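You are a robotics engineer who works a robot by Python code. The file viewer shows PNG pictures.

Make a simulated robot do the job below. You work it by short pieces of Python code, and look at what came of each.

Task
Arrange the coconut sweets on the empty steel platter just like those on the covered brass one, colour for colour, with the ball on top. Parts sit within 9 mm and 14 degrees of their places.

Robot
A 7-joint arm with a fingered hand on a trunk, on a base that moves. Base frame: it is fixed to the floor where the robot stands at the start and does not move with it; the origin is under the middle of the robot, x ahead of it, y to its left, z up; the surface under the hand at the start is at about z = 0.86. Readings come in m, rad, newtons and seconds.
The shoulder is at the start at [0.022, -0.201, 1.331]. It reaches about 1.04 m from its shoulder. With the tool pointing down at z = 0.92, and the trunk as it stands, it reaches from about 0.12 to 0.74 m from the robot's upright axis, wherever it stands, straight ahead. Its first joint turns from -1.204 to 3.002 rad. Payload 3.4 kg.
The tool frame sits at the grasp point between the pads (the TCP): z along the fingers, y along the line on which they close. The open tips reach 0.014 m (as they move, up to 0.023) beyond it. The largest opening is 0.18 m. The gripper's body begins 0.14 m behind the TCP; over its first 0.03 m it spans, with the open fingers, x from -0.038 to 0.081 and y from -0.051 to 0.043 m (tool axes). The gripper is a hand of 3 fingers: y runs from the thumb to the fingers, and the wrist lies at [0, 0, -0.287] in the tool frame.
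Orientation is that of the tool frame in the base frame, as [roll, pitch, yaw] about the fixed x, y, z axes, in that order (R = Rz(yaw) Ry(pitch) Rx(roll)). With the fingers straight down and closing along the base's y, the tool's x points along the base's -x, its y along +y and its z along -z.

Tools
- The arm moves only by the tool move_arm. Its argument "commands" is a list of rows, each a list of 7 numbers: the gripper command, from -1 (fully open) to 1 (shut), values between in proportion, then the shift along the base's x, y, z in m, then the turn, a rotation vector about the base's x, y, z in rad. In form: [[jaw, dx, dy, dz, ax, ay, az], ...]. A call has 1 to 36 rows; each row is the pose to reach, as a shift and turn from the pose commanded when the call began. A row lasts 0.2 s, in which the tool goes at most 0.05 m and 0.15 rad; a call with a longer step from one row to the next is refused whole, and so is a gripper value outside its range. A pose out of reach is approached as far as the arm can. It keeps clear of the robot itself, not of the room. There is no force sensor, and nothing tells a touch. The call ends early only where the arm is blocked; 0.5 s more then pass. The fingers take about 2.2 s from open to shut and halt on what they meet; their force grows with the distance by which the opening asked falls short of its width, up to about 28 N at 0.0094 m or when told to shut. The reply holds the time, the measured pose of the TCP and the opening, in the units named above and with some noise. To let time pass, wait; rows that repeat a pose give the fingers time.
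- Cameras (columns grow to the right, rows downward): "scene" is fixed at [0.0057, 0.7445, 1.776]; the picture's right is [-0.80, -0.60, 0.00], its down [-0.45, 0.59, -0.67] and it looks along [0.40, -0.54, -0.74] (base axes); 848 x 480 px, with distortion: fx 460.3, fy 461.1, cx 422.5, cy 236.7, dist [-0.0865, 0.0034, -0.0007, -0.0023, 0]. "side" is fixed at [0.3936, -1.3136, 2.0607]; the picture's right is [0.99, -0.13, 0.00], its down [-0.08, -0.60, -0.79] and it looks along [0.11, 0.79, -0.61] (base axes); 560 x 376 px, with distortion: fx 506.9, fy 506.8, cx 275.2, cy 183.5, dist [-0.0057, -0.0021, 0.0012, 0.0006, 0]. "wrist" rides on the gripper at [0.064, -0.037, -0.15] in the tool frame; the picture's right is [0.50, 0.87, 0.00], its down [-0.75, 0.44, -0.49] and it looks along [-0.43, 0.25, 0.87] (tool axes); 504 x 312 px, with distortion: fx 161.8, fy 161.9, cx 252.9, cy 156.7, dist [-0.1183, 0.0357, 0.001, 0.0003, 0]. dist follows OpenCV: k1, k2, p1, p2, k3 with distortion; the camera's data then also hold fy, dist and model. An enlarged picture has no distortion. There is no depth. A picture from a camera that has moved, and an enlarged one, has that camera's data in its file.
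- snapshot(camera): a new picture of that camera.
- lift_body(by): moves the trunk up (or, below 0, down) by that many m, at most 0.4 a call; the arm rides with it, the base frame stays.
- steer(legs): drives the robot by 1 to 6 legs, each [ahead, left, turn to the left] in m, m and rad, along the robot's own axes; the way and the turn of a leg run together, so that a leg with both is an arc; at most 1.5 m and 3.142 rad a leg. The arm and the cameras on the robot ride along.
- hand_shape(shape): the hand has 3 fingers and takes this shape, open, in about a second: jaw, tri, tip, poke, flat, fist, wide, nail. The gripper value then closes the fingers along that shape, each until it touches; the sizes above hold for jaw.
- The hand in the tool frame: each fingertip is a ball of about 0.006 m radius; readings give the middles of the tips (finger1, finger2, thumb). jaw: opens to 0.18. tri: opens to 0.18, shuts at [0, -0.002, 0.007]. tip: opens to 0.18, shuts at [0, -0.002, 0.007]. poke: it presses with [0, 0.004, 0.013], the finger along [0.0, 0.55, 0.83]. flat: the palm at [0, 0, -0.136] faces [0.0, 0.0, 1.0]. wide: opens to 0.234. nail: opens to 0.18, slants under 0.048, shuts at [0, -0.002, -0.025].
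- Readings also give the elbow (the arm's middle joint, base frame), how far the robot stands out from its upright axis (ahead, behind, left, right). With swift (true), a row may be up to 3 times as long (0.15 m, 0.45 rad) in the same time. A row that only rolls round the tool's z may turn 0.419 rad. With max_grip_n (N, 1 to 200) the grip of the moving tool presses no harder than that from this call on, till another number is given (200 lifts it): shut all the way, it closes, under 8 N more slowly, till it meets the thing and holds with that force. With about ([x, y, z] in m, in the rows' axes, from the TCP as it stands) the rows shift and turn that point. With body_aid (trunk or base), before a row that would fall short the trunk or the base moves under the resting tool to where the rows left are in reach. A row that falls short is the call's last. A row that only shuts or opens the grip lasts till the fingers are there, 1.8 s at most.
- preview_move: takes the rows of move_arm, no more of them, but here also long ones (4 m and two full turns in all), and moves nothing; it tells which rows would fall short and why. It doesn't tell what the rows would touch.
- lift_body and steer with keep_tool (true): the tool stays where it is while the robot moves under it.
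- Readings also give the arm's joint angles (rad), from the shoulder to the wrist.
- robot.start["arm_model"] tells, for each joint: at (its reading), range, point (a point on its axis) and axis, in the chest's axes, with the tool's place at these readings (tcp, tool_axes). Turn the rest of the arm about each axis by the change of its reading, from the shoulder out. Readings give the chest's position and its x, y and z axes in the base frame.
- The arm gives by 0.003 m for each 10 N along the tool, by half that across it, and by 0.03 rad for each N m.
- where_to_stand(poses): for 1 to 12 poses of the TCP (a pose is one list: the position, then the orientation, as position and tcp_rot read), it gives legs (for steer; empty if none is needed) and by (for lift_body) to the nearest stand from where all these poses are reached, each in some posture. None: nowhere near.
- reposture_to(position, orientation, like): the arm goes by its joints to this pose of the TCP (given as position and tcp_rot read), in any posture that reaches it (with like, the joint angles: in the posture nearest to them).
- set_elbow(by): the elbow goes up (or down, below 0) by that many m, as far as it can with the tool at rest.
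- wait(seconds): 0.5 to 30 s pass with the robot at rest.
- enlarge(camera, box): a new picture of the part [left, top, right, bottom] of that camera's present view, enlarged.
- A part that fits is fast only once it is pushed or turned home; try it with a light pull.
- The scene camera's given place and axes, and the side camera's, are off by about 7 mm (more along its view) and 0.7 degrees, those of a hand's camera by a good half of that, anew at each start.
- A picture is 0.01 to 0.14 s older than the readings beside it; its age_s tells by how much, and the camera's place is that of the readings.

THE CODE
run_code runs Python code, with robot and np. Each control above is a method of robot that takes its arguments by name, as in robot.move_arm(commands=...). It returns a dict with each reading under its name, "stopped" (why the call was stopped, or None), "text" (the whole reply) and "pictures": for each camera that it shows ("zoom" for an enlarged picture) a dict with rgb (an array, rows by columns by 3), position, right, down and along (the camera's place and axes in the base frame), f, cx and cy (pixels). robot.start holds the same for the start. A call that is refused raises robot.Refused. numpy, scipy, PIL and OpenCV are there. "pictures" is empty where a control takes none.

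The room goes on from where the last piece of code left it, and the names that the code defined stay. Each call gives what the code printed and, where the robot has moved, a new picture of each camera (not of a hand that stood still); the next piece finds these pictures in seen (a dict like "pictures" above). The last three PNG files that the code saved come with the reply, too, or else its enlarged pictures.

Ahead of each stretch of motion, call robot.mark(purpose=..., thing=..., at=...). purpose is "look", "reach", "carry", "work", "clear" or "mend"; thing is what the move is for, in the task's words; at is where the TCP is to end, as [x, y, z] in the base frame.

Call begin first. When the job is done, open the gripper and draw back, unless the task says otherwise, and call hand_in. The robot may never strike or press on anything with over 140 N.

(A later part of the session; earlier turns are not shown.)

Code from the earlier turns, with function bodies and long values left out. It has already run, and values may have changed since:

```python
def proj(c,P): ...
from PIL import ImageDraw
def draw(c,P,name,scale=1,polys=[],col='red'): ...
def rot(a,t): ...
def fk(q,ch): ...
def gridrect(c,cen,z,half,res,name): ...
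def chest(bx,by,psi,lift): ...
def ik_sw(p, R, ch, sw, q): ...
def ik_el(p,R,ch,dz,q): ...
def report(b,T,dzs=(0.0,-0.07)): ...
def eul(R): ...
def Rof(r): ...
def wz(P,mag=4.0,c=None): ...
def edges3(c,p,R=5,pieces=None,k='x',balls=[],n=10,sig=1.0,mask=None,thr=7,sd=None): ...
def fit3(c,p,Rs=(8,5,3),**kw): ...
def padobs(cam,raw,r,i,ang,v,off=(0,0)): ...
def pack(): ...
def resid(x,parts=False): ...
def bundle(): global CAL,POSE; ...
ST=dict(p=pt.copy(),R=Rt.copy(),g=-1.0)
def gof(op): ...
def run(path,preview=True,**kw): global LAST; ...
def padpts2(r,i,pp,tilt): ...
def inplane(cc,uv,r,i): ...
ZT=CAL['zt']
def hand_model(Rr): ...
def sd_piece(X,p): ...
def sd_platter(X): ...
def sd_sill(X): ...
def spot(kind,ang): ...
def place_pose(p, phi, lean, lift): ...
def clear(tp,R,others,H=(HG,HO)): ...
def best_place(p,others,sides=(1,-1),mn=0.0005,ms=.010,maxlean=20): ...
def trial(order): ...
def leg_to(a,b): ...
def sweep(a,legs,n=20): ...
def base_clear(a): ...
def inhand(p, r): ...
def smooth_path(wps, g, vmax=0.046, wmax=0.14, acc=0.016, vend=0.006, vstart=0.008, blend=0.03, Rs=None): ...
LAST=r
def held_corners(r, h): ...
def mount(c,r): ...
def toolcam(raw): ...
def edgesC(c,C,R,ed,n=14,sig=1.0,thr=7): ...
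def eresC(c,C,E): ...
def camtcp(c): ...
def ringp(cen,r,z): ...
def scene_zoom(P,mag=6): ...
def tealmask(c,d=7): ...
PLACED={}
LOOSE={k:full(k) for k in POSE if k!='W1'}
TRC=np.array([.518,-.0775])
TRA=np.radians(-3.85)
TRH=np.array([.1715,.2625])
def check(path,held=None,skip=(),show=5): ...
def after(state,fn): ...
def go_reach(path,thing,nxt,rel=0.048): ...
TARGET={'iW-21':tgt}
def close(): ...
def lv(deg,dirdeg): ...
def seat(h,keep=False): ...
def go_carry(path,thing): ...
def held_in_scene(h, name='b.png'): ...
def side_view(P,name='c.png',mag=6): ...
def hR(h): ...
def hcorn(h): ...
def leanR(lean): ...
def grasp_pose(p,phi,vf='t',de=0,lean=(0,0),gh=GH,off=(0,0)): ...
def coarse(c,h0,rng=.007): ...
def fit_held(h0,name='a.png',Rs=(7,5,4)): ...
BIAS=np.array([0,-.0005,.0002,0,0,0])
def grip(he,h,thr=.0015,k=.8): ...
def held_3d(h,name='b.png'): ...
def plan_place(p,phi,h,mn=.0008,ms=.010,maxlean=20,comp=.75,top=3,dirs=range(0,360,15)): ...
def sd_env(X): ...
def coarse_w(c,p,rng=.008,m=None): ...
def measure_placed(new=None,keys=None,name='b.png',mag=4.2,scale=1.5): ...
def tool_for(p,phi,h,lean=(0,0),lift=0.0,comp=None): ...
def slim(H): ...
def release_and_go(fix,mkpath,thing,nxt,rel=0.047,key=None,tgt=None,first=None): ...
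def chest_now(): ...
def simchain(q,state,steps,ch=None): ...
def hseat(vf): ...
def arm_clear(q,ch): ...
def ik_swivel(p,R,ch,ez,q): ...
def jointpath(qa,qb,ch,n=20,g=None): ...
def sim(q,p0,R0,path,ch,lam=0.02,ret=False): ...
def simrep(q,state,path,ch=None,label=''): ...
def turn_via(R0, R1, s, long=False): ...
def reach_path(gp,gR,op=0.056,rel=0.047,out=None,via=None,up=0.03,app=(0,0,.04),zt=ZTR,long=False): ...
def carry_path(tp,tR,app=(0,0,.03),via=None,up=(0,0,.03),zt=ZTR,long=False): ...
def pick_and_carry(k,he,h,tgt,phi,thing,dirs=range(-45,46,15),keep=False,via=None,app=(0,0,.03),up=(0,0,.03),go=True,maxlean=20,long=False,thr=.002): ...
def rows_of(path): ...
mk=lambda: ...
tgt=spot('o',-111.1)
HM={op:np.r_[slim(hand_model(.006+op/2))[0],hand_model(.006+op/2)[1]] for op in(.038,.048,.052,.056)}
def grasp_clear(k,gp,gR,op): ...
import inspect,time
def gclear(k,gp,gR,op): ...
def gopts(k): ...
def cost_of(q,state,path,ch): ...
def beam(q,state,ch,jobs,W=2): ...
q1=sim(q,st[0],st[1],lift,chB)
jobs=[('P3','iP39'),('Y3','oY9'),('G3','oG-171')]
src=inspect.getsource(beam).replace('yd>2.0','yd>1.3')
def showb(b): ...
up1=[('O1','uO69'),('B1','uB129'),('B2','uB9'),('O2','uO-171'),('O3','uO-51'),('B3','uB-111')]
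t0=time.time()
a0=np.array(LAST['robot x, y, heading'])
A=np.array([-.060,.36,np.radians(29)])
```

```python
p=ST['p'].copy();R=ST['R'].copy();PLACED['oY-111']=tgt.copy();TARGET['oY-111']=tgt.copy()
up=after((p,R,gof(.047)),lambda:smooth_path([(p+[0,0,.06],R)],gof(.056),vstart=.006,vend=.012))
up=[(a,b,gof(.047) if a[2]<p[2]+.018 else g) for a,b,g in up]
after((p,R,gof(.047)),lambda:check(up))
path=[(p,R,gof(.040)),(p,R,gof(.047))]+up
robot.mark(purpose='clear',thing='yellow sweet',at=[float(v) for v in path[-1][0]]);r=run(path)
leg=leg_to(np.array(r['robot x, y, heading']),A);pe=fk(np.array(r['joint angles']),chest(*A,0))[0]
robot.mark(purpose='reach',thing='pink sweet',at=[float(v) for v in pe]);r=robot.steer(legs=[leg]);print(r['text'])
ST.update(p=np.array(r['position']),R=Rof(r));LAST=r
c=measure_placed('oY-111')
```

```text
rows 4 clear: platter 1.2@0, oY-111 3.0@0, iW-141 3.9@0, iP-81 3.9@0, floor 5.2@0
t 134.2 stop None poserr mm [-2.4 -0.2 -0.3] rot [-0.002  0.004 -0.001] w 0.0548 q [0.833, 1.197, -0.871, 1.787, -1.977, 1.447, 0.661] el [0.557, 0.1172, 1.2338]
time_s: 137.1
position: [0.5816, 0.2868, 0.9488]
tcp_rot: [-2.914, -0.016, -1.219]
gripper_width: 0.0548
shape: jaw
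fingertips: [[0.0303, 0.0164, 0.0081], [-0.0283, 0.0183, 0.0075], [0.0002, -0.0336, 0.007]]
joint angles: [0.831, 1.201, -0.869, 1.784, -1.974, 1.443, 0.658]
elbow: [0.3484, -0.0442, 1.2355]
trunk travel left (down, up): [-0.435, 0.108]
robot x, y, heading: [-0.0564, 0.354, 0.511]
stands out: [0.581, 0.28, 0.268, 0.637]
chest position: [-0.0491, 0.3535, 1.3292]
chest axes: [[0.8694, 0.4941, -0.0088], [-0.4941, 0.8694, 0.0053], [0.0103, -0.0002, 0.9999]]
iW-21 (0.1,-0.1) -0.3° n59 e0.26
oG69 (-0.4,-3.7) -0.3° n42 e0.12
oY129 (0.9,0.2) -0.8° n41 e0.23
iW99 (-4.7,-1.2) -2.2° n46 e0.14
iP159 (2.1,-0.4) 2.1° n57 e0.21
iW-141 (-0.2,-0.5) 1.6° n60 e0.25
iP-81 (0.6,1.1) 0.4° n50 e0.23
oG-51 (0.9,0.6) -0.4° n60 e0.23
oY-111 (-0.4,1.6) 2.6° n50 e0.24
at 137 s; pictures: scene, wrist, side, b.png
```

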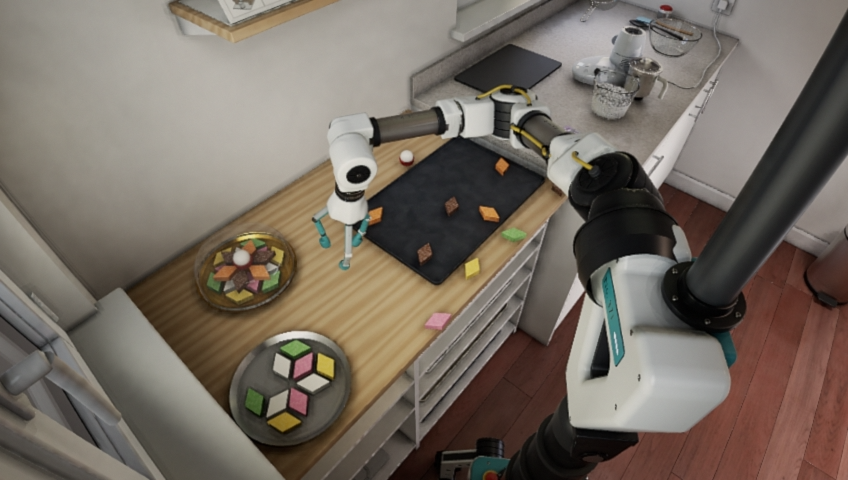

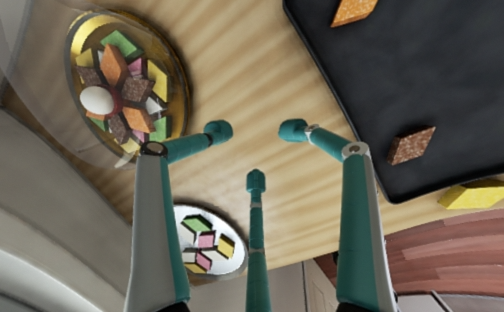

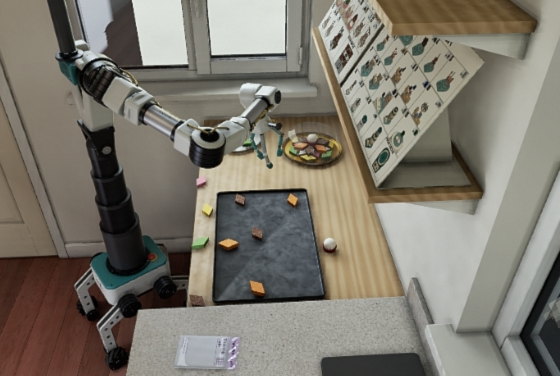

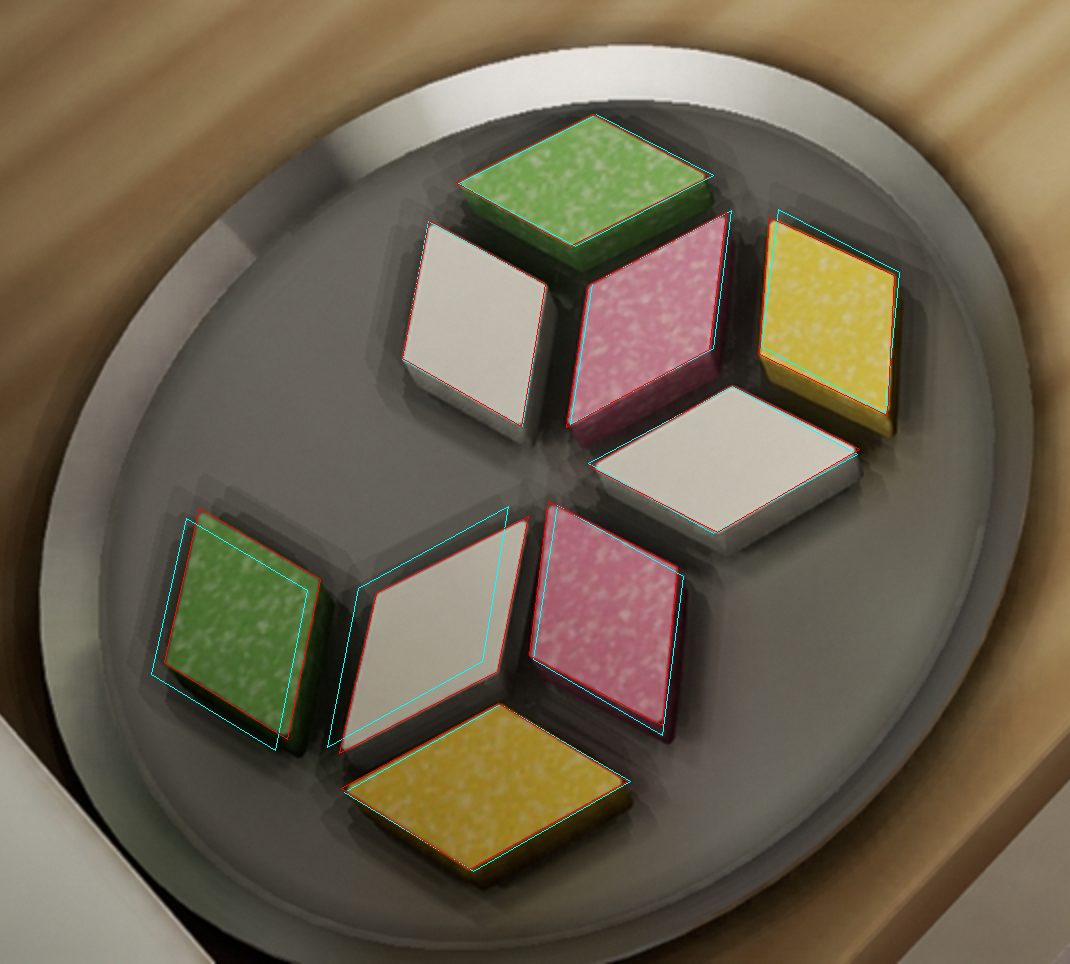

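```python
p=LOOSE['P3'];gp,gR,he=grasp_pose(p,p[3]-np.pi/2,'t',0)
b=gp+[0,0,.04];d=(b-ST['p'])[:2];d=np.r_[d/np.linalg.norm(d),0]
mid=np.r_[(b-d*.04)[:2],.94]
path=smooth_path([(mid,gR),(b,gR),(gp,gR)],gof(.056),vstart=.012,vend=.004,blend=.02,wmax=.146)
check(path);simrep(LAST['joint angles'],(ST['p'],ST['R']),path)
robot.mark(purpose='reach',thing='pink sweet',at=[float(v) for v in gp]);r=run(path)
h=fit_held(he+BIAS)
```

```text
rows 22 clear: floor 0.3@21, P3 6.3@21, tray 56.8@21, dome 69.6@0, Y3 82.9@21
 end q [ 0.68  1.31 -1.11  2.32 -2.01  1.41 -1.14] | margins [1.83 1.2  1.46 0.16 0.85 0.51 1.8 ] min|J6| 1.36 room [0.177 0.325 0.392] dq 0.13 err 0.000 rows 22
t 142.0 stop None poserr mm [-2.8  1.2 -1. ] rot [ 0.001  0.    -0.006] w 0.0548 q [0.641, 1.292, -1.068, 2.325, -2.025, 1.438, -1.129] el [0.3192, -0.0745, 1.2282]
held mm [1.1 3.5 4.4] deg [-0.3 -0.1 -0.3] | vs expected [1.1 4.  0.9] [-0.3 -0.1 -0.3] 70 0.23
at 142 s; pictures: scene, wrist, side, a.png
```

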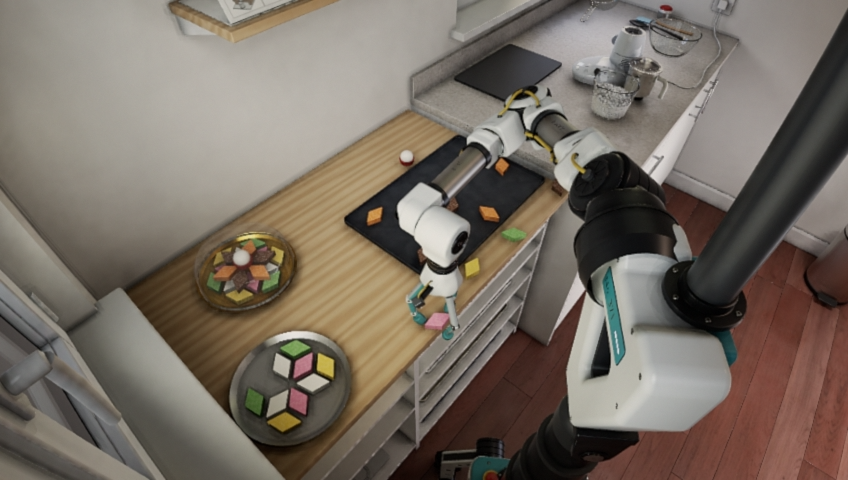

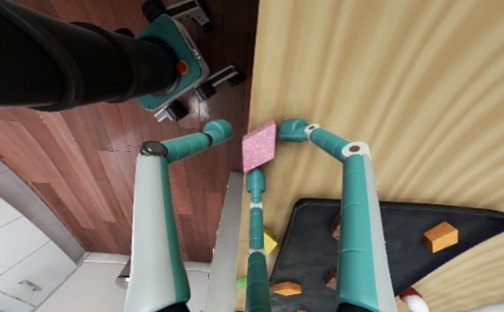

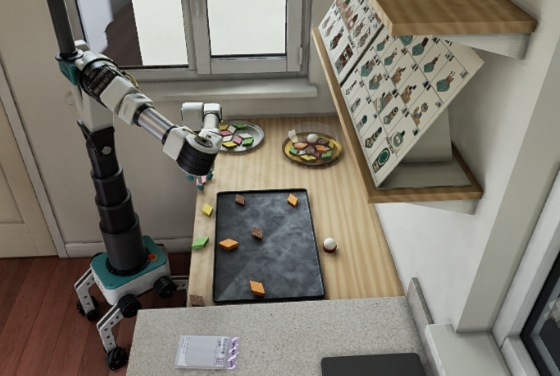

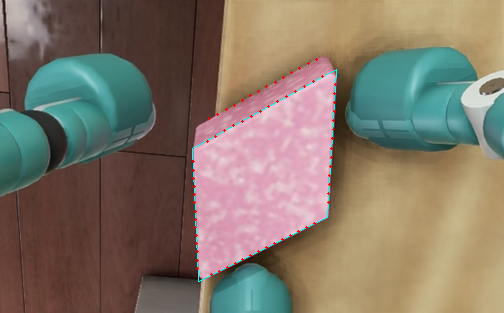

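```python
rr=robot.snapshot(camera='wrist');print({k:rr[k] for k in('position','tcp_rot') if k in rr},ST['p'])
h=fit_held(he+BIAS)
```

```text
{} [0.309  0.271  0.8795]
held mm [1.1 3.5 4.4] deg [-0.3 -0.1 -0.3] | vs expected [1.1 4.  0.8] [-0.3 -0.1 -0.3] 70 0.21
at 142 s; pictures: a.png
```

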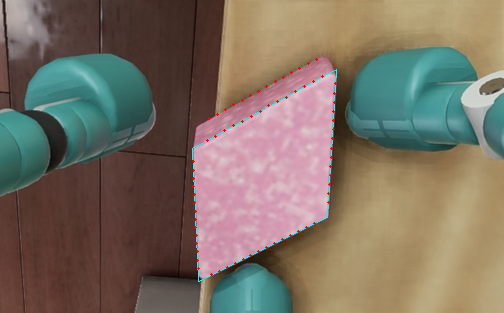

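```python
tgt=spot('i',38.9);KICK=.1
robot.mark(purpose='reach',thing='pink sweet',at=[float(v) for v in gp])
h,hh,path,x=pick_and_carry('P3',he,h,tgt,-51.1,'pink sweet',dirs=range(45,121,15),go=False);KICK=.05
```

```text
t 143.5 stop None poserr mm [-2.3  1.2 -0.4] rot [ 0.001  0.    -0.006] w 0.0372 q [0.641, 1.293, -1.068, 2.314, -2.023, 1.431, -1.14] el [0.3203, -0.0766, 1.2322]
[[0.0201, 0.0119, 0.0074], [-0.0203, 0.0114, 0.0074], [0.0004, -0.0261, 0.0072]]
held mm [-0.2 -0.9  2.5] deg [-0.5 -0.7 -0.4] | vs expected [-0.2 -0.4 -1. ] [-0.5 -0.7 -0.4] 70 0.23
lean 11 dir 60 lift 8.0 fall 13.4 clr [ 1.   5.5 12.9]
rows 16 clear: iW-21 0.3@14, floor 0.7@0, oG69 2.5@14, platter 4.7@15, iW99 6.4@14, iP-81 13.1@15, sill 13.3@14
 end q [ 1.13  0.28 -1.06  0.93 -1.99  1.71 -1.18] | margins [1.8  0.68 1.5  0.17 0.85 0.18 1.82] min|J6| 1.44 room [0.259 0.308 0.041] dq 0.20 err 0.000 rows 15
not carried []
at 143 s; pictures: scene, wrist, side, a.png
```

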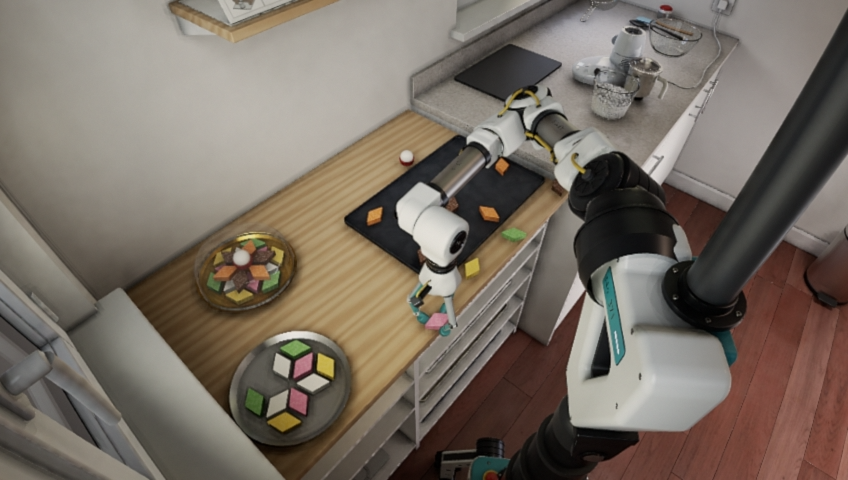

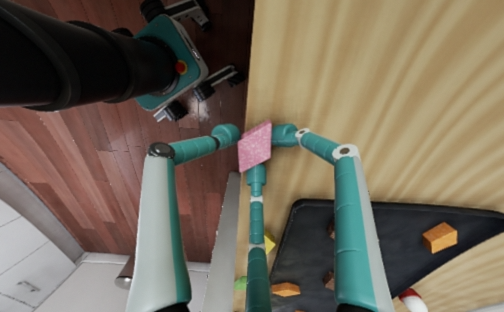

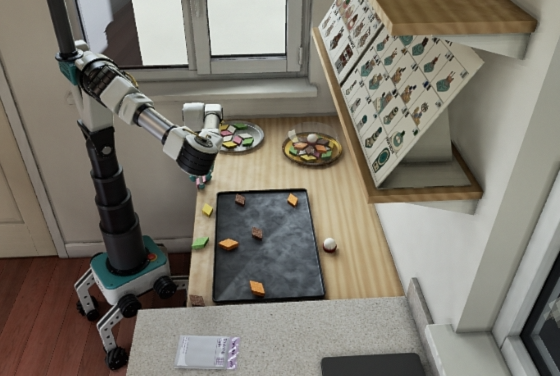

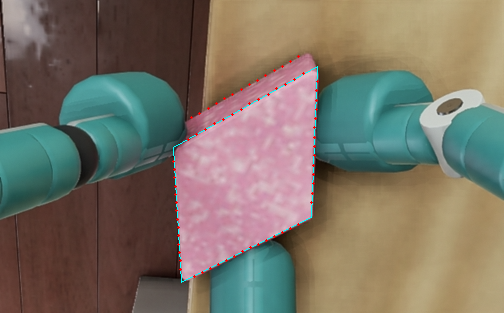

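```python
ST['p']=ST['p']+np.array([-.0024,.0012,-.0005]);ST['R']=rot([0,0,1],-.005)@ST['R']
tp,tR=path[-1][0],path[-1][1];path=carry_path(tp,tR);check(path,held=hh,show=6)
go_carry(path,'pink sweet');h2=fit_held(h);x=held_3d(hh)
```

```text
rows 15 clear: floor 0.2@0, iW-21 0.3@14, oG69 2.5@14, platter 5.1@14, iW99 6.4@14, sill 13.3@14
t 147.5 stop None poserr mm [-0.5  0.2 -0.8] rot [ 0.005 -0.002  0.005] w 0.0372 q [1.143, 0.304, -1.101, 0.939, -1.95, 1.688, -1.187] el [0.4081, 0.2904, 1.1853]
[[0.0196, 0.0108, 0.0071], [-0.0203, 0.0114, 0.0074], [0.0004, -0.0261, 0.0072]]
held mm [-0.2 -1.6  3.1] deg [-1.3 -0.4 -0.8] | vs expected [-0.1 -0.7  0.6] [-0.8  0.2 -0.3] 67 0.2
fixed cams: held off mm [-0.8  0.3  0.2] yaw 0.4 [36, 23] 0.25
at 148 s; pictures: scene, wrist, side, a.png, b.png
```

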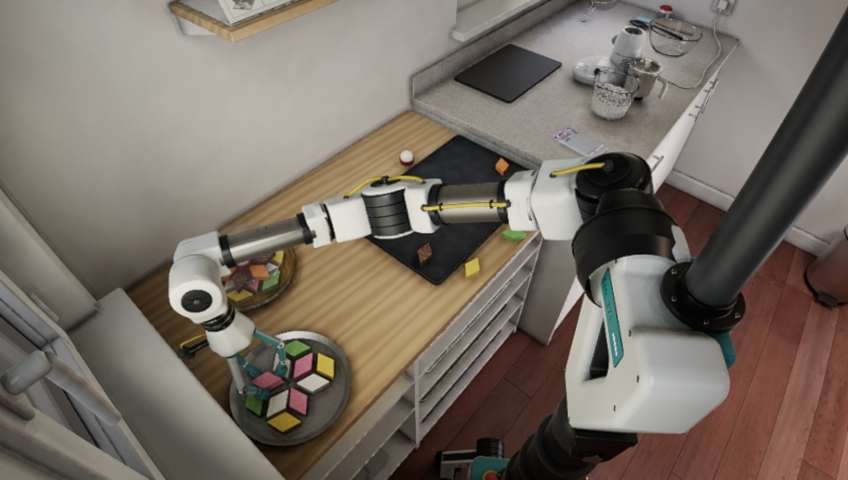

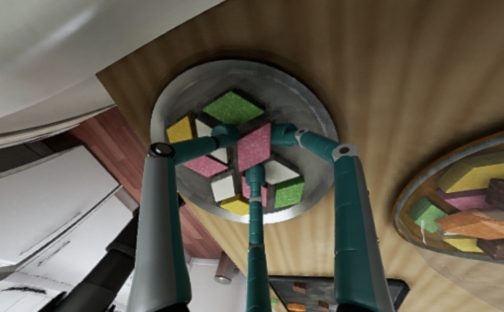

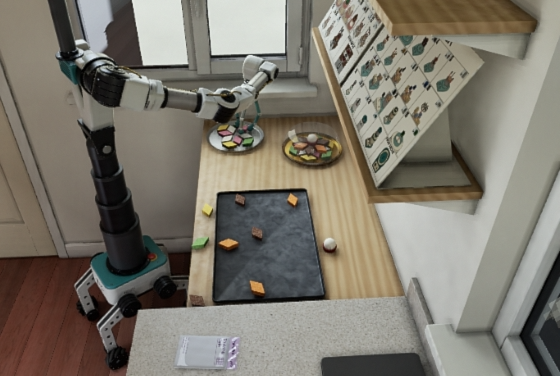

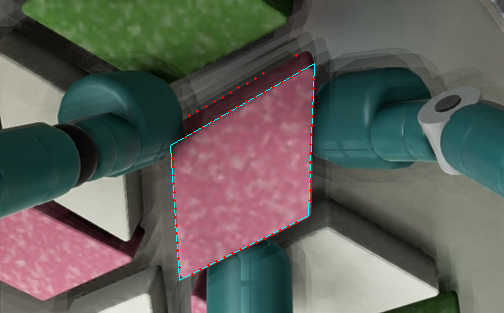

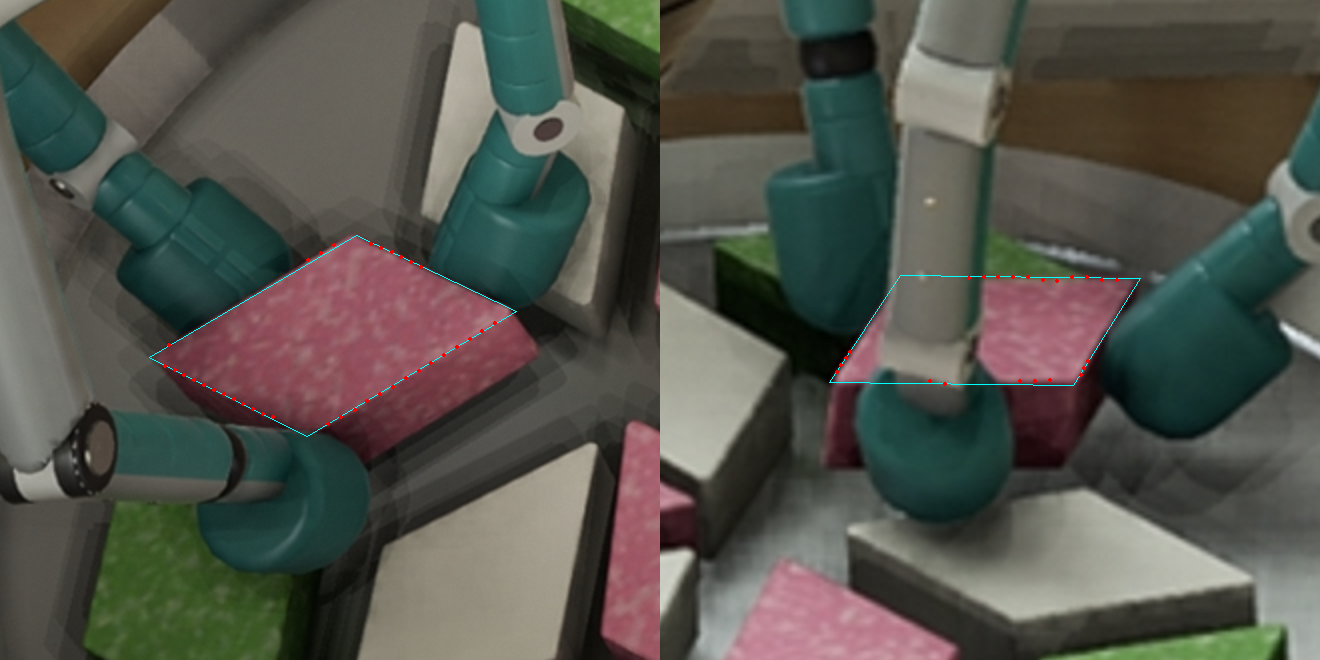

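```python
p=LOOSE['Y3']
for de in(-6,-9,-12):
  for op in(.048,.05):
    if op not in HM: HM[op]=np.r_[hand_model(.006+.045*(1-gof(op)))]
    o=[]
    for ox,dz in[(0,.008),(0,.006),(-.001,.005),(-.001,.004),(-.002,.003),(-.003,.002),(-.004,.001),(-.005,0)]:
        gp,gR,he=grasp_pose(p,p[3]-np.pi/2,'t',de,off=(ox,0));S=HM[op];d=sd_env(S[:,:3]@gR.T+gp+[0,0,dz]);o.append('(%d,%d) %.1f/%.1f'%(ox*1e3,dz*1e3,(d['tray']-S[:,3]).min()*1e3,(d['Y3']-S[:,3]).min()*1e3))
    print(de,op,o)
for de in(-9,):
    for ox in(0,-.002,-.004):
        gp,gR,he=grasp_pose(p,p[3]-np.pi/2,'t',de,off=(ox,0));S=HM[.038];d=sd_env(S[:,:3]@gR.T+gp);print(ox,(d['tray']-S[:,3]).min()*1e3)
print(HM[.048][0],HM[.038][0],HM[.056][0])
```

```text
-6 0.048 ['(0,8) -1.9/3.5', '(0,6) -2.1/2.8', '(-1,5) -1.9/1.6', '(-1,4) -2.6/1.5', '(-2,3) -1.8/0.6', '(-3,2) -0.9/-0.4', '(-4,1) -1.1/-1.3', '(-5,0) -0.5/-2.2']
-6 0.05 ['(0,8) -3.2/4.1', '(0,6) -3.5/3.4', '(-1,5) -2.9/2.2', '(-1,4) -3.7/2.0', '(-2,3) -3.2/1.1', '(-3,2) -2.3/0.1', '(-4,1) -2.2/-0.8', '(-5,0) -1.9/-1.7']
-9 0.048 ['(0,8) -0.7/3.2', '(0,6) -1.0/2.5', '(-1,5) -0.9/1.3', '(-1,4) -1.3/1.2', '(-2,3) -0.5/0.3', '(-3,2) -0.0/-0.6', '(-4,1) 0.2/-1.6', '(-5,0) 1.0/-2.5']
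-9 0.05 ['(0,8) -2.0/3.5', '(0,6) -2.4/2.8', '(-1,5) -2.1/1.6', '(-1,4) -2.6/1.5', '(-2,3) -1.8/0.5', '(-3,2) -1.1/-0.4', '(-4,1) -1.0/-1.4', '(-5,0) -0.3/-2.3']
-12 0.048 ['(0,8) 0.6/2.9', '(0,6) 0.1/2.1', '(-1,5) 0.4/1.0', '(-1,4) 0.1/0.9', '(-2,3) 0.8/-0.1', '(-3,2) 1.2/-1.0', '(-4,1) 1.7/-1.9', '(-5,0) 2.4/-2.8']
-12 0.05 ['(0,8) -0.7/3.2', '(0,6) -1.1/2.3', '(-1,5) -0.8/1.1', '(-1,4) -1.2/0.9', '(-2,3) -0.5/-0.1', '(-3,2) 0.1/-0.9', '(-4,1) 0.5/-1.6', '(-5,0) 1.2/-2.3']
0 -1.3756763389336248
-0.002 0.5095761470475763
-0.004 2.1531684573946084
[0.026 0.015 0.007 0.006] [0.0217 0.0125 0.007  0.006 ] [0.0294 0.017  0.007  0.006 ]
at 148 s; pictures: none, as the robot has not moved
```

```python
p=LOOSE['Y3'];gp,gR,he=grasp_pose(p,p[3]-np.pi/2,'t',-12);gph=gp+[0,0,.017]
r=release_and_go(np.zeros(3),lambda:reach_path(gph,gR,op=.048,app=(0,0,.025)),'pink sweet','yellow sweet',key='iP39',tgt=tgt,first=.0405)
heh=he+np.r_[gR.T@[0,0,-.017],0,0,0];h=fit_held(heh+BIAS);print(r['fingertips']);c=measure_placed('iP39')
```

```text
rows 18 clear: iW-21 3.0@0, oG69 5.2@0, iP39 5.3@0, tray 5.9@17, platter 6.6@0, iW99 8.6@0
t 148.6 stop None poserr mm [-0.3  0.1 -1.2] rot [ 0.005 -0.002  0.005] w 0.0466 q [1.143, 0.304, -1.101, 0.937, -1.95, 1.688, -1.187] el [0.4081, 0.2904, 1.1853]
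t 152.6 stop None poserr mm [-1.4 -1.7 -0.2] rot [0.008 0.    0.006] w 0.0475 q [0.602, 1.904, -1.279, 2.255, -1.784, 0.89, -2.091] el [0.2031, -0.1536, 1.4131]
held mm [ 7.3 -0.8 20.7] deg [ -0.7  -0.4 -11.7] | vs expected [2.1 0.8 0.1] [-0.7 -0.4  0.3] 70 0.24
[[0.0266, 0.0155, 0.0072], [-0.0254, 0.0155, 0.0067], [-0.0001, -0.0295, 0.0068]]
iW-21 (0.1,-0.0) -0.4° n59 e0.24
oG69 (-0.4,-3.7) -0.3° n43 e0.03
oY129 (0.9,0.2) -0.8° n41 e0.19
iW99 (-4.7,-1.2) -2.1° n46 e0.19
iP159 (2.1,-0.4) 2.1° n60 e0.22
iW-141 (-0.2,-0.5) 1.7° n60 e0.24
iP-81 (0.6,1.1) 0.4° n52 e0.21
oG-51 (0.9,0.6) -0.4° n60 e0.22
oY-111 (-0.4,1.6) 2.6° n50 e0.25
iP39 (-1.2,0.5) 2.0° n58 e0.21
at 153 s; pictures: scene, wrist, side, a.png, b.png
```

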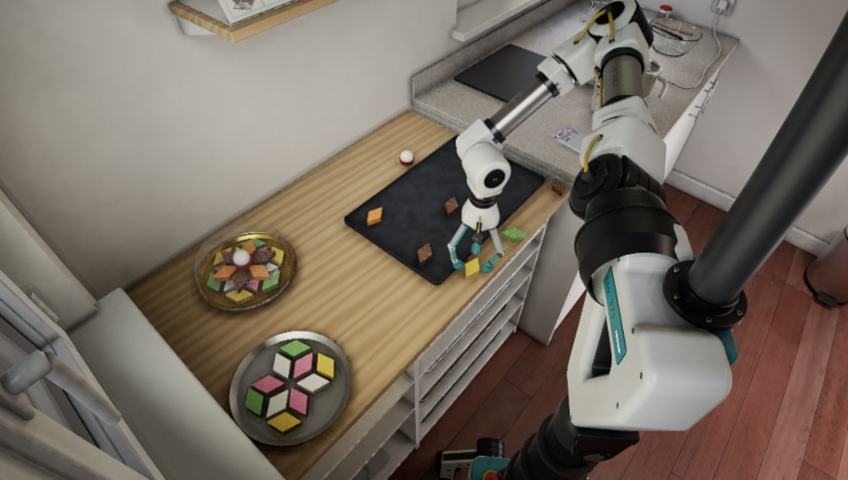

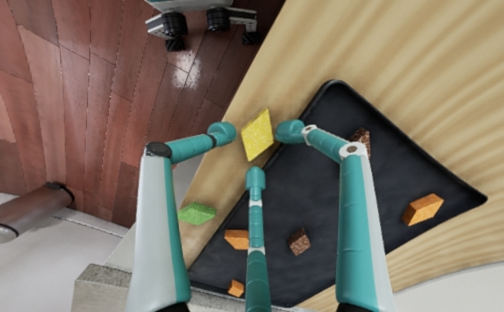

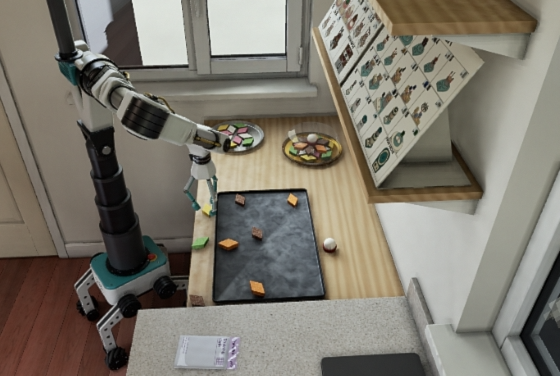

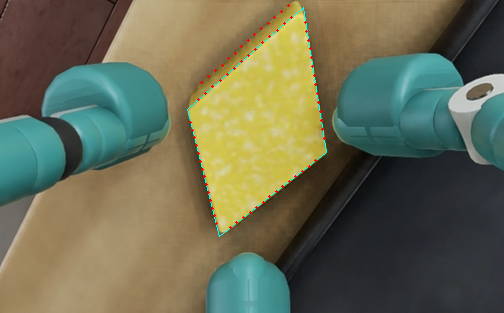

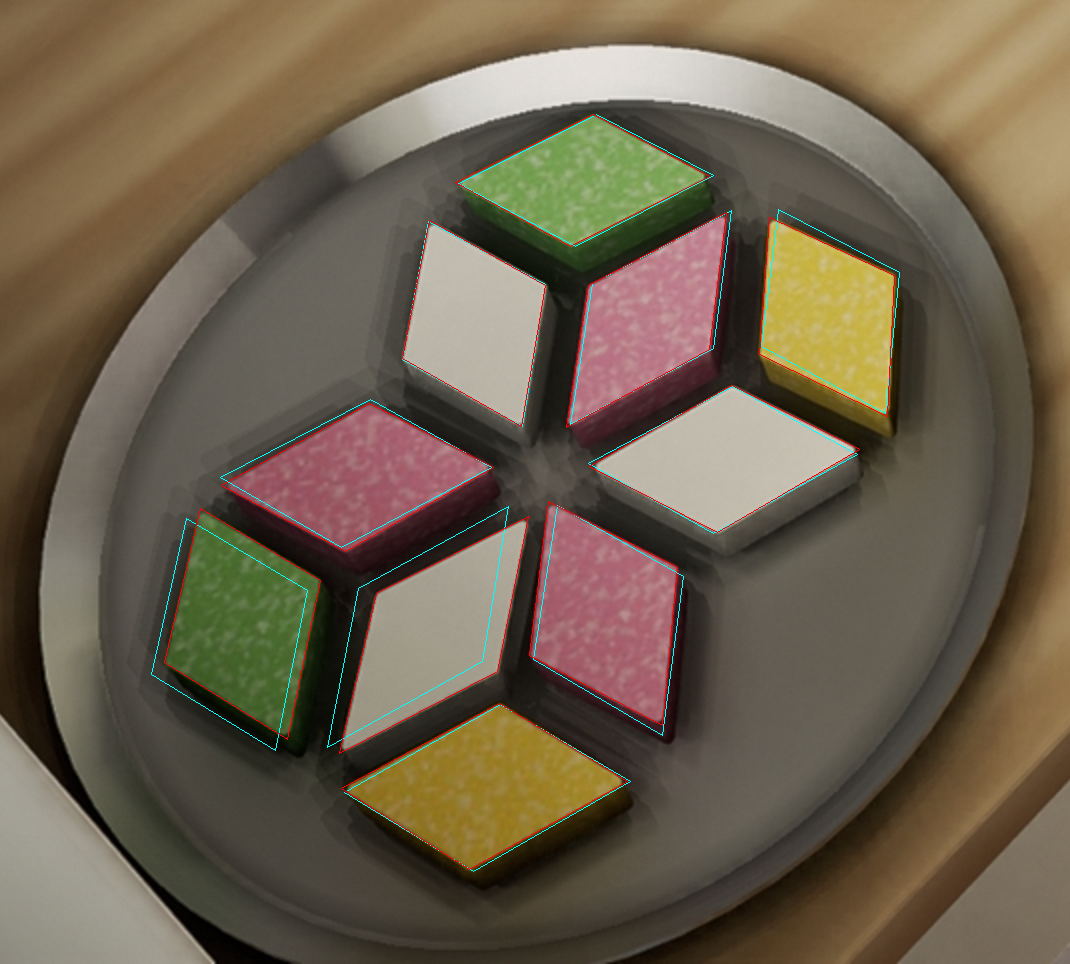

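```python
raw=robot.enlarge(camera='wrist',box=[215,95,335,215])['pictures']['zoom'];c=toolcam(raw)
# true tool pose from the piece seen in the hand camera
d=ST['R']@(h-heh-BIAS)[:3];pt=ST['p']-d;print('hand off',(-d*1e3).round(1))
T=lambda X:(np.array(X)-pt)@ST['R']+BIAS[:3]
Rz=rot([0,0,1],TRA)[:2,:2];ys=np.linspace(.1,.24,15)
polys=[]
for inset,z in((0,ZT),(0,ZT+.011),(.003,ZT+.013),(.006,ZT+.011)):
    X=np.c_[np.c_[np.full(15,-TRH[0]+inset),ys]@Rz.T+TRC,np.full(15,z)];polys.append(T(X))
im=draw(c,None,None,2,polys=[hcorn(h)[:4]]);dr=ImageDraw.Draw(im)
for X,col in zip(polys,('red','yellow','lime','magenta')):
    for u,v in (proj(c,X)+.5)*2-.5: dr.ellipse([u-2,v-2,u+2,v+2],fill=col)
im.save('a.png')
```

```text
hand off [-0.9 -2.1  0.1]
at 153 s; pictures: a.png
```

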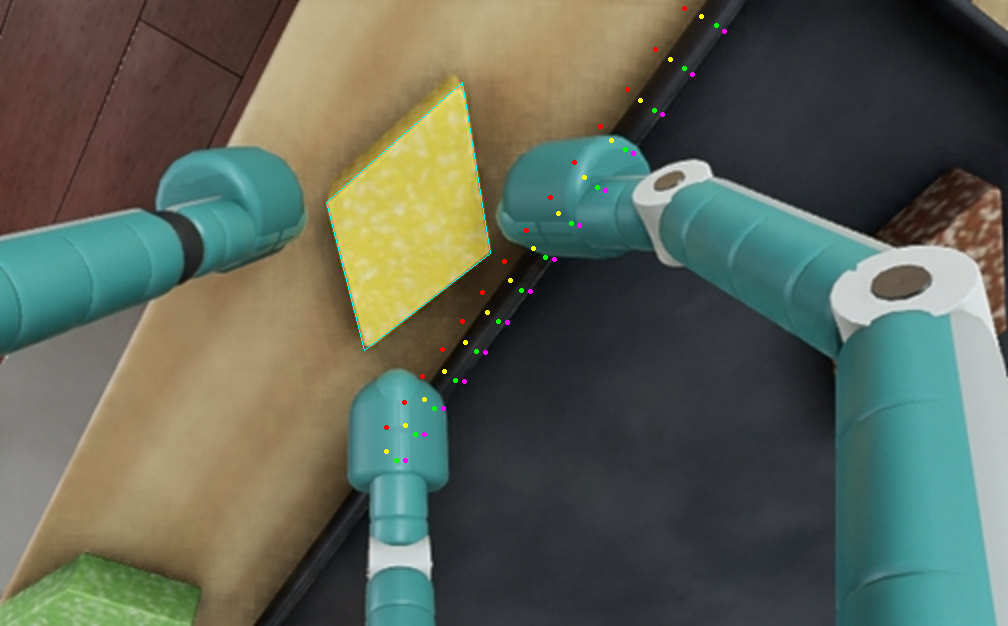

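```python
d[2]=0;g=ST['g'];R=ST['R'];base=gp+d
path=[(base+[-.0005,0,.012],R,g),(base+[-.0007,0,.006],R,g),(base+[-.0015,0,.002],R,g),(base+[-.0022,0,0],R,g),(base+[-.0022,0,0],R,1.0)]
robot.mark(purpose='reach',thing='yellow sweet',at=[float(v) for v in path[-1][0]]);r=run(path,max_grip_n=5);print(r['fingertips']);h=fit_held(he+BIAS)
```

```text
t 154.8 stop None poserr mm [ 0.2 -0.3 -1.5] rot [0.008 0.    0.006] w 0.0378 q [0.586, 1.861, -1.293, 2.239, -1.833, 0.88, -2.051] el [0.2173, -0.1489, 1.4014]
[[0.0209, 0.0138, 0.0071], [-0.0203, 0.0127, 0.0068], [0.0005, -0.0244, 0.0076]]
held mm [ 3.7 -0.3  2.7] deg [-0.3 -0.6 -5.1] | vs expected [-1.5  1.3 -0.8] [-0.3 -0.6  6.9] 70 0.22
at 155 s; pictures: scene, wrist, side, a.png
```

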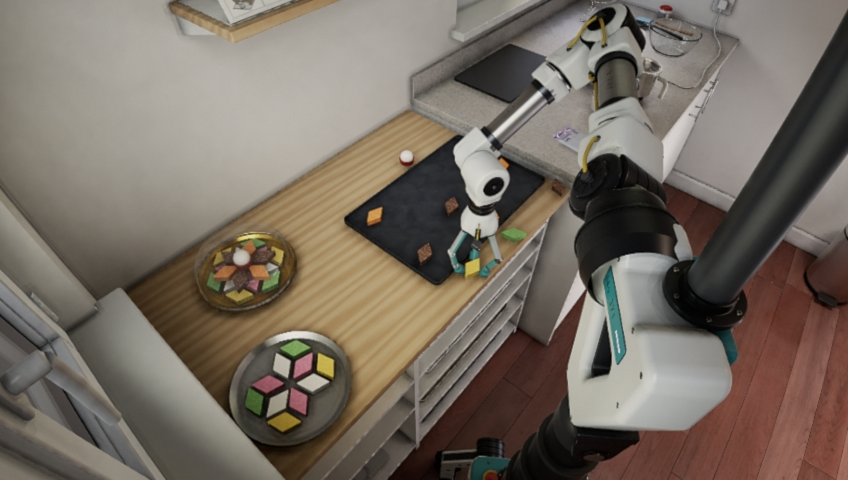

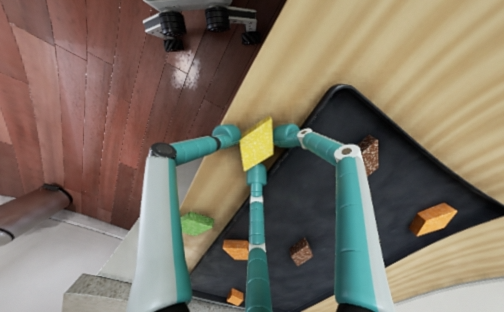

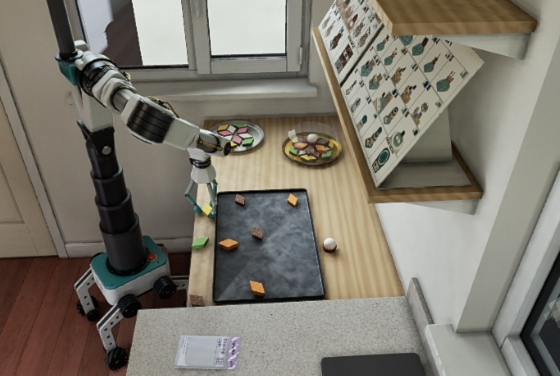

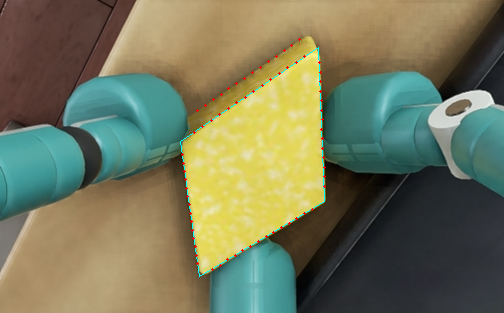

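```python
def carry_only(k,h,tgt,phi,thing,dirs=range(-45,46,15),keep=False,via=None,app=(0,0,.03),up=(0,0,.03),go=True,maxlean=20,long=False):
    LOOSE.pop(k,None);hh=seat(h,keep)
    tp,tR=plan_place(tgt,np.radians(phi),hh,dirs=dirs,top=1,maxlean=maxlean)
    path=carry_path(tp,tR,via=via,app=app,up=up,long=long);b=check(path+[(tp,tR,gof(.046))],held=hh,show=7)
    simrep(LAST['joint angles'],(ST['p'],ST['R']),path)
    bad=[kk for kk,v in b.items() if v[0]<(-.002 if kk in PLACED or kk in('floor','platter') or v[1]==0 else .001)]
    if bad or not go or abs(h[2]-.0035)>.002: print('not carried',bad);return h,hh,path,None
    go_carry(path,thing);h2=fit_held(h,name='a.png');return h2,hh,path,held_3d(hh)
tgt=spot('o',8.9)
h2,hh,path,x=carry_only('Y3',h,tgt,8.9,'yellow sweet',up=(-.002,0,.03))
```

```text
lean 13 dir 0 lift 1.5 fall 5.7 clr [ 1.4  0.4 35.7]
rows 19 clear: platter -0.4@18, iW-21 0.8@17, tray 0.9@0, iP39 1.4@17, floor 1.5@0, oG69 18.3@16, oG-51 18.4@18
 end q [ 1.19  0.27 -1.09  0.7  -1.94  1.68 -2.33] | margins [1.74 0.66 1.28 0.22 0.92 0.21 0.67] min|J6| 0.89 room [0.207 0.257 0.054] dq 0.21 err 0.001 rows 18
t 158.9 stop None poserr mm [-1.  -0.5 -1.1] rot [ 0.003 -0.     0.005] w 0.038 q [1.187, 0.281, -1.112, 0.721, -1.92, 1.667, -2.321] el [0.4068, 0.3025, 1.2023]
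[[0.0209, 0.0119, 0.0069], [-0.0205, 0.0111, 0.005], [0.0005, -0.0244, 0.0076]]
held mm [ 3.5 -1.2  3.1] deg [-0.6 -0.3 -4.6] | vs expected [-0.3 -0.9  0.4] [-0.3  0.3  0.6] 70 0.22
fixed cams: held off mm [-1.2 -2.8  1.2] yaw -0.1 [30, 33] 0.24
at 159 s; pictures: scene, wrist, side, a.png, b.png
```

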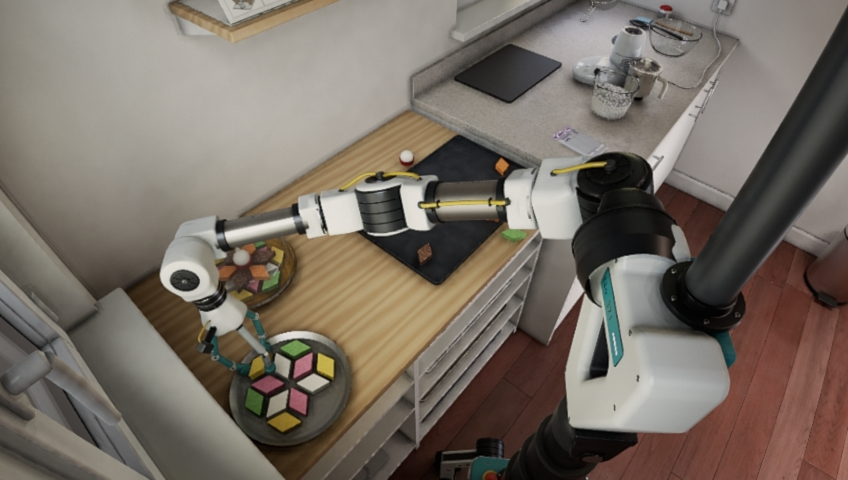

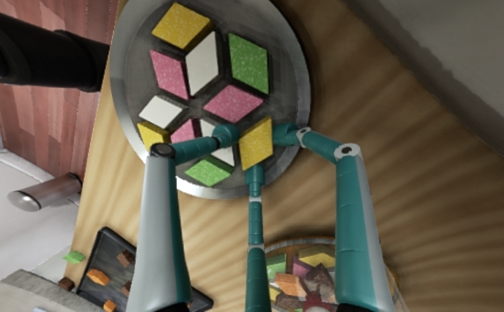

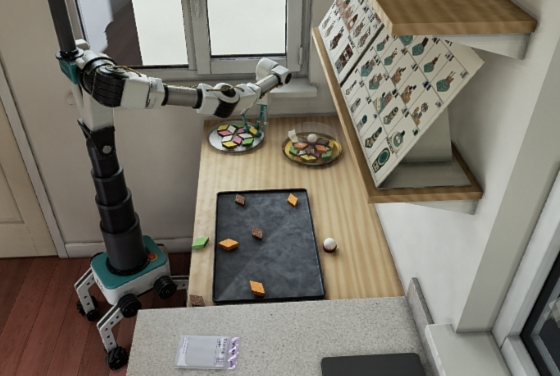

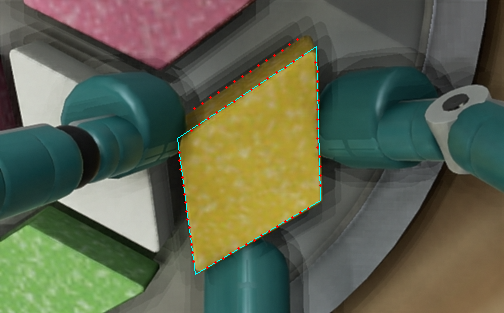

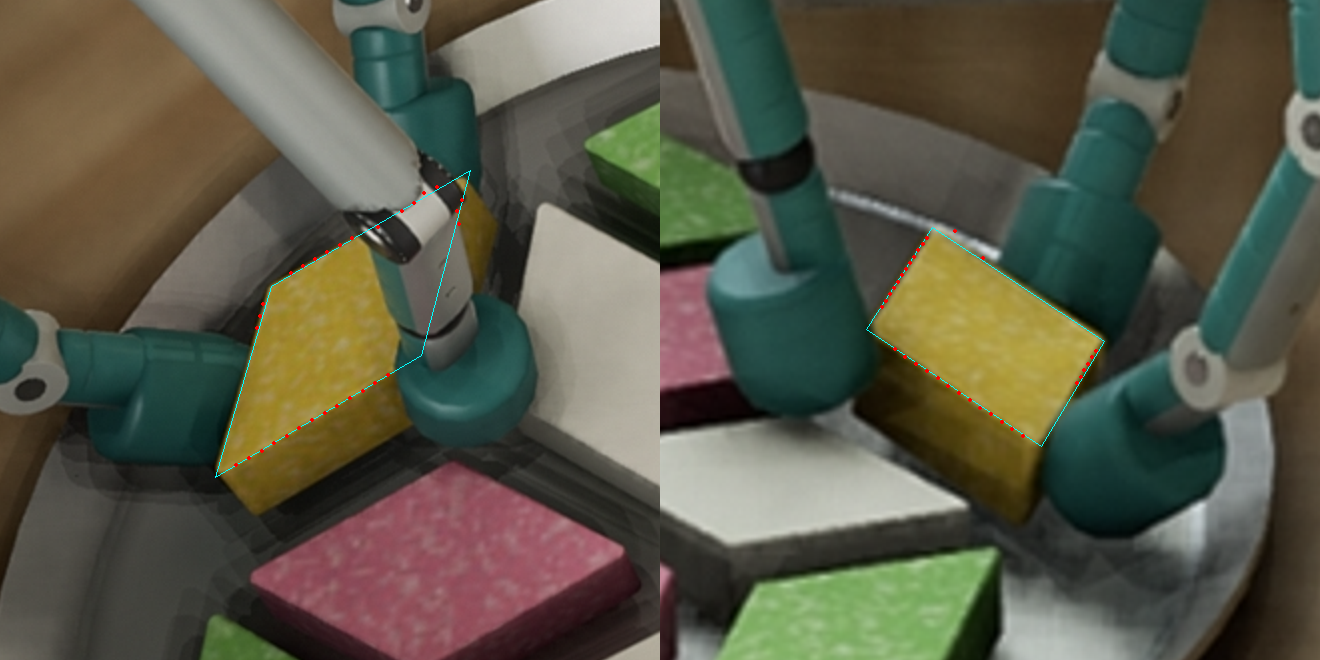

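```python
p=LOOSE['G3'];gp,gR,he=grasp_pose(p,p[3]+np.pi/2,'t',0)
mk=lambda:reach_path(gp,gR,long=True)
pth=mk();print(len(pth));simrep(LAST['joint angles'],(ST['p'],ST['R']),pth);check(pth,show=6)
print(np.array([x[0] for x in pth]).round(3)[::4])
```

```text
36
 end q [ 0.55  2.13 -1.66  2.03 -1.41  0.47  1.29] | margins [1.64 0.33 0.9  0.33 0.95 0.22 0.69] min|J6| 0.47 room [0.197 0.257 0.053] dq 0.20 err 0.000 rows 36
rows 36 clear: floor 0.3@35, platter 1.6@0, iW-21 4.0@0, iP39 4.2@0, G3 6.3@35, tray 10.0@35
[[ 0.545  0.589  0.894]
 [ 0.519  0.521  0.945]
 [ 0.488  0.437  0.945]
 [ 0.457  0.353  0.945]
 [ 0.426  0.27   0.945]
 [ 0.395  0.186  0.945]
 [ 0.364  0.102  0.945]
 [ 0.332  0.018  0.945]
 [ 0.301 -0.066  0.908]]
at 159 s; pictures: none, as the robot has not moved
```

```python
fix=np.array([-.001,-.0022,0]);n=len(after((ST['p']-fix,ST['R'],gof(.047)),mk));print(n);assert n<=36
r=release_and_go(fix,mk,'yellow sweet','green sweet',key='oY9',tgt=tgt,first=.041)
h=fit_held(he+BIAS);c=measure_placed('oY9')
```

```text
36
rows 36 clear: floor 0.3@35, platter 1.6@0, oY9 3.4@0, iP39 3.8@0, iW-21 4.5@0, G3 6.3@35
t 160.2 stop None poserr mm [-0.6  0.3  0.5] rot [ 0.005 -0.     0.005] w 0.0462 q [1.19, 0.274, -1.114, 0.709, -1.92, 1.665, -2.327] el [0.409, 0.3034, 1.1993]
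t 168.7 stop None poserr mm [-0.8  1.1 -0.2] rot [-0.003  0.003  0.005] w 0.0563 q [0.545, 2.14, -1.628, 2.056, -1.463, 0.496, 1.356] el [0.1478, -0.1502, 1.4808]
held mm [0.1 0.5 3.9] deg [ 1.4  1.3 -0.1] | vs expected [0.1 1.  0.4] [ 1.4  1.3 -0.1] 70 0.22
iW-21 (0.1,-0.0) -0.3° n59 e0.25
oG69 (-0.4,-3.7) -0.3° n43 e0.01
oY129 (0.9,0.2) -0.8° n42 e0.23
iW99 (-4.7,-1.1) -2.2° n48 e0.07
iP159 (2.1,-0.4) 2.1° n60 e0.23
iW-141 (-0.2,-0.5) 1.7° n60 e0.25
iP-81 (0.6,1.0) 0.4° n53 e0.24
oG-51 (0.9,0.6) -0.5° n60 e0.24
oY-111 (-0.4,1.6) 2.6° n50 e0.24
iP39 (-1.1,0.5) 1.9° n59 e0.19
oY9 (-0.3,1.1) -2.0° n60 e0.24
at 169 s; pictures: scene, wrist, side, a.png, b.png
```

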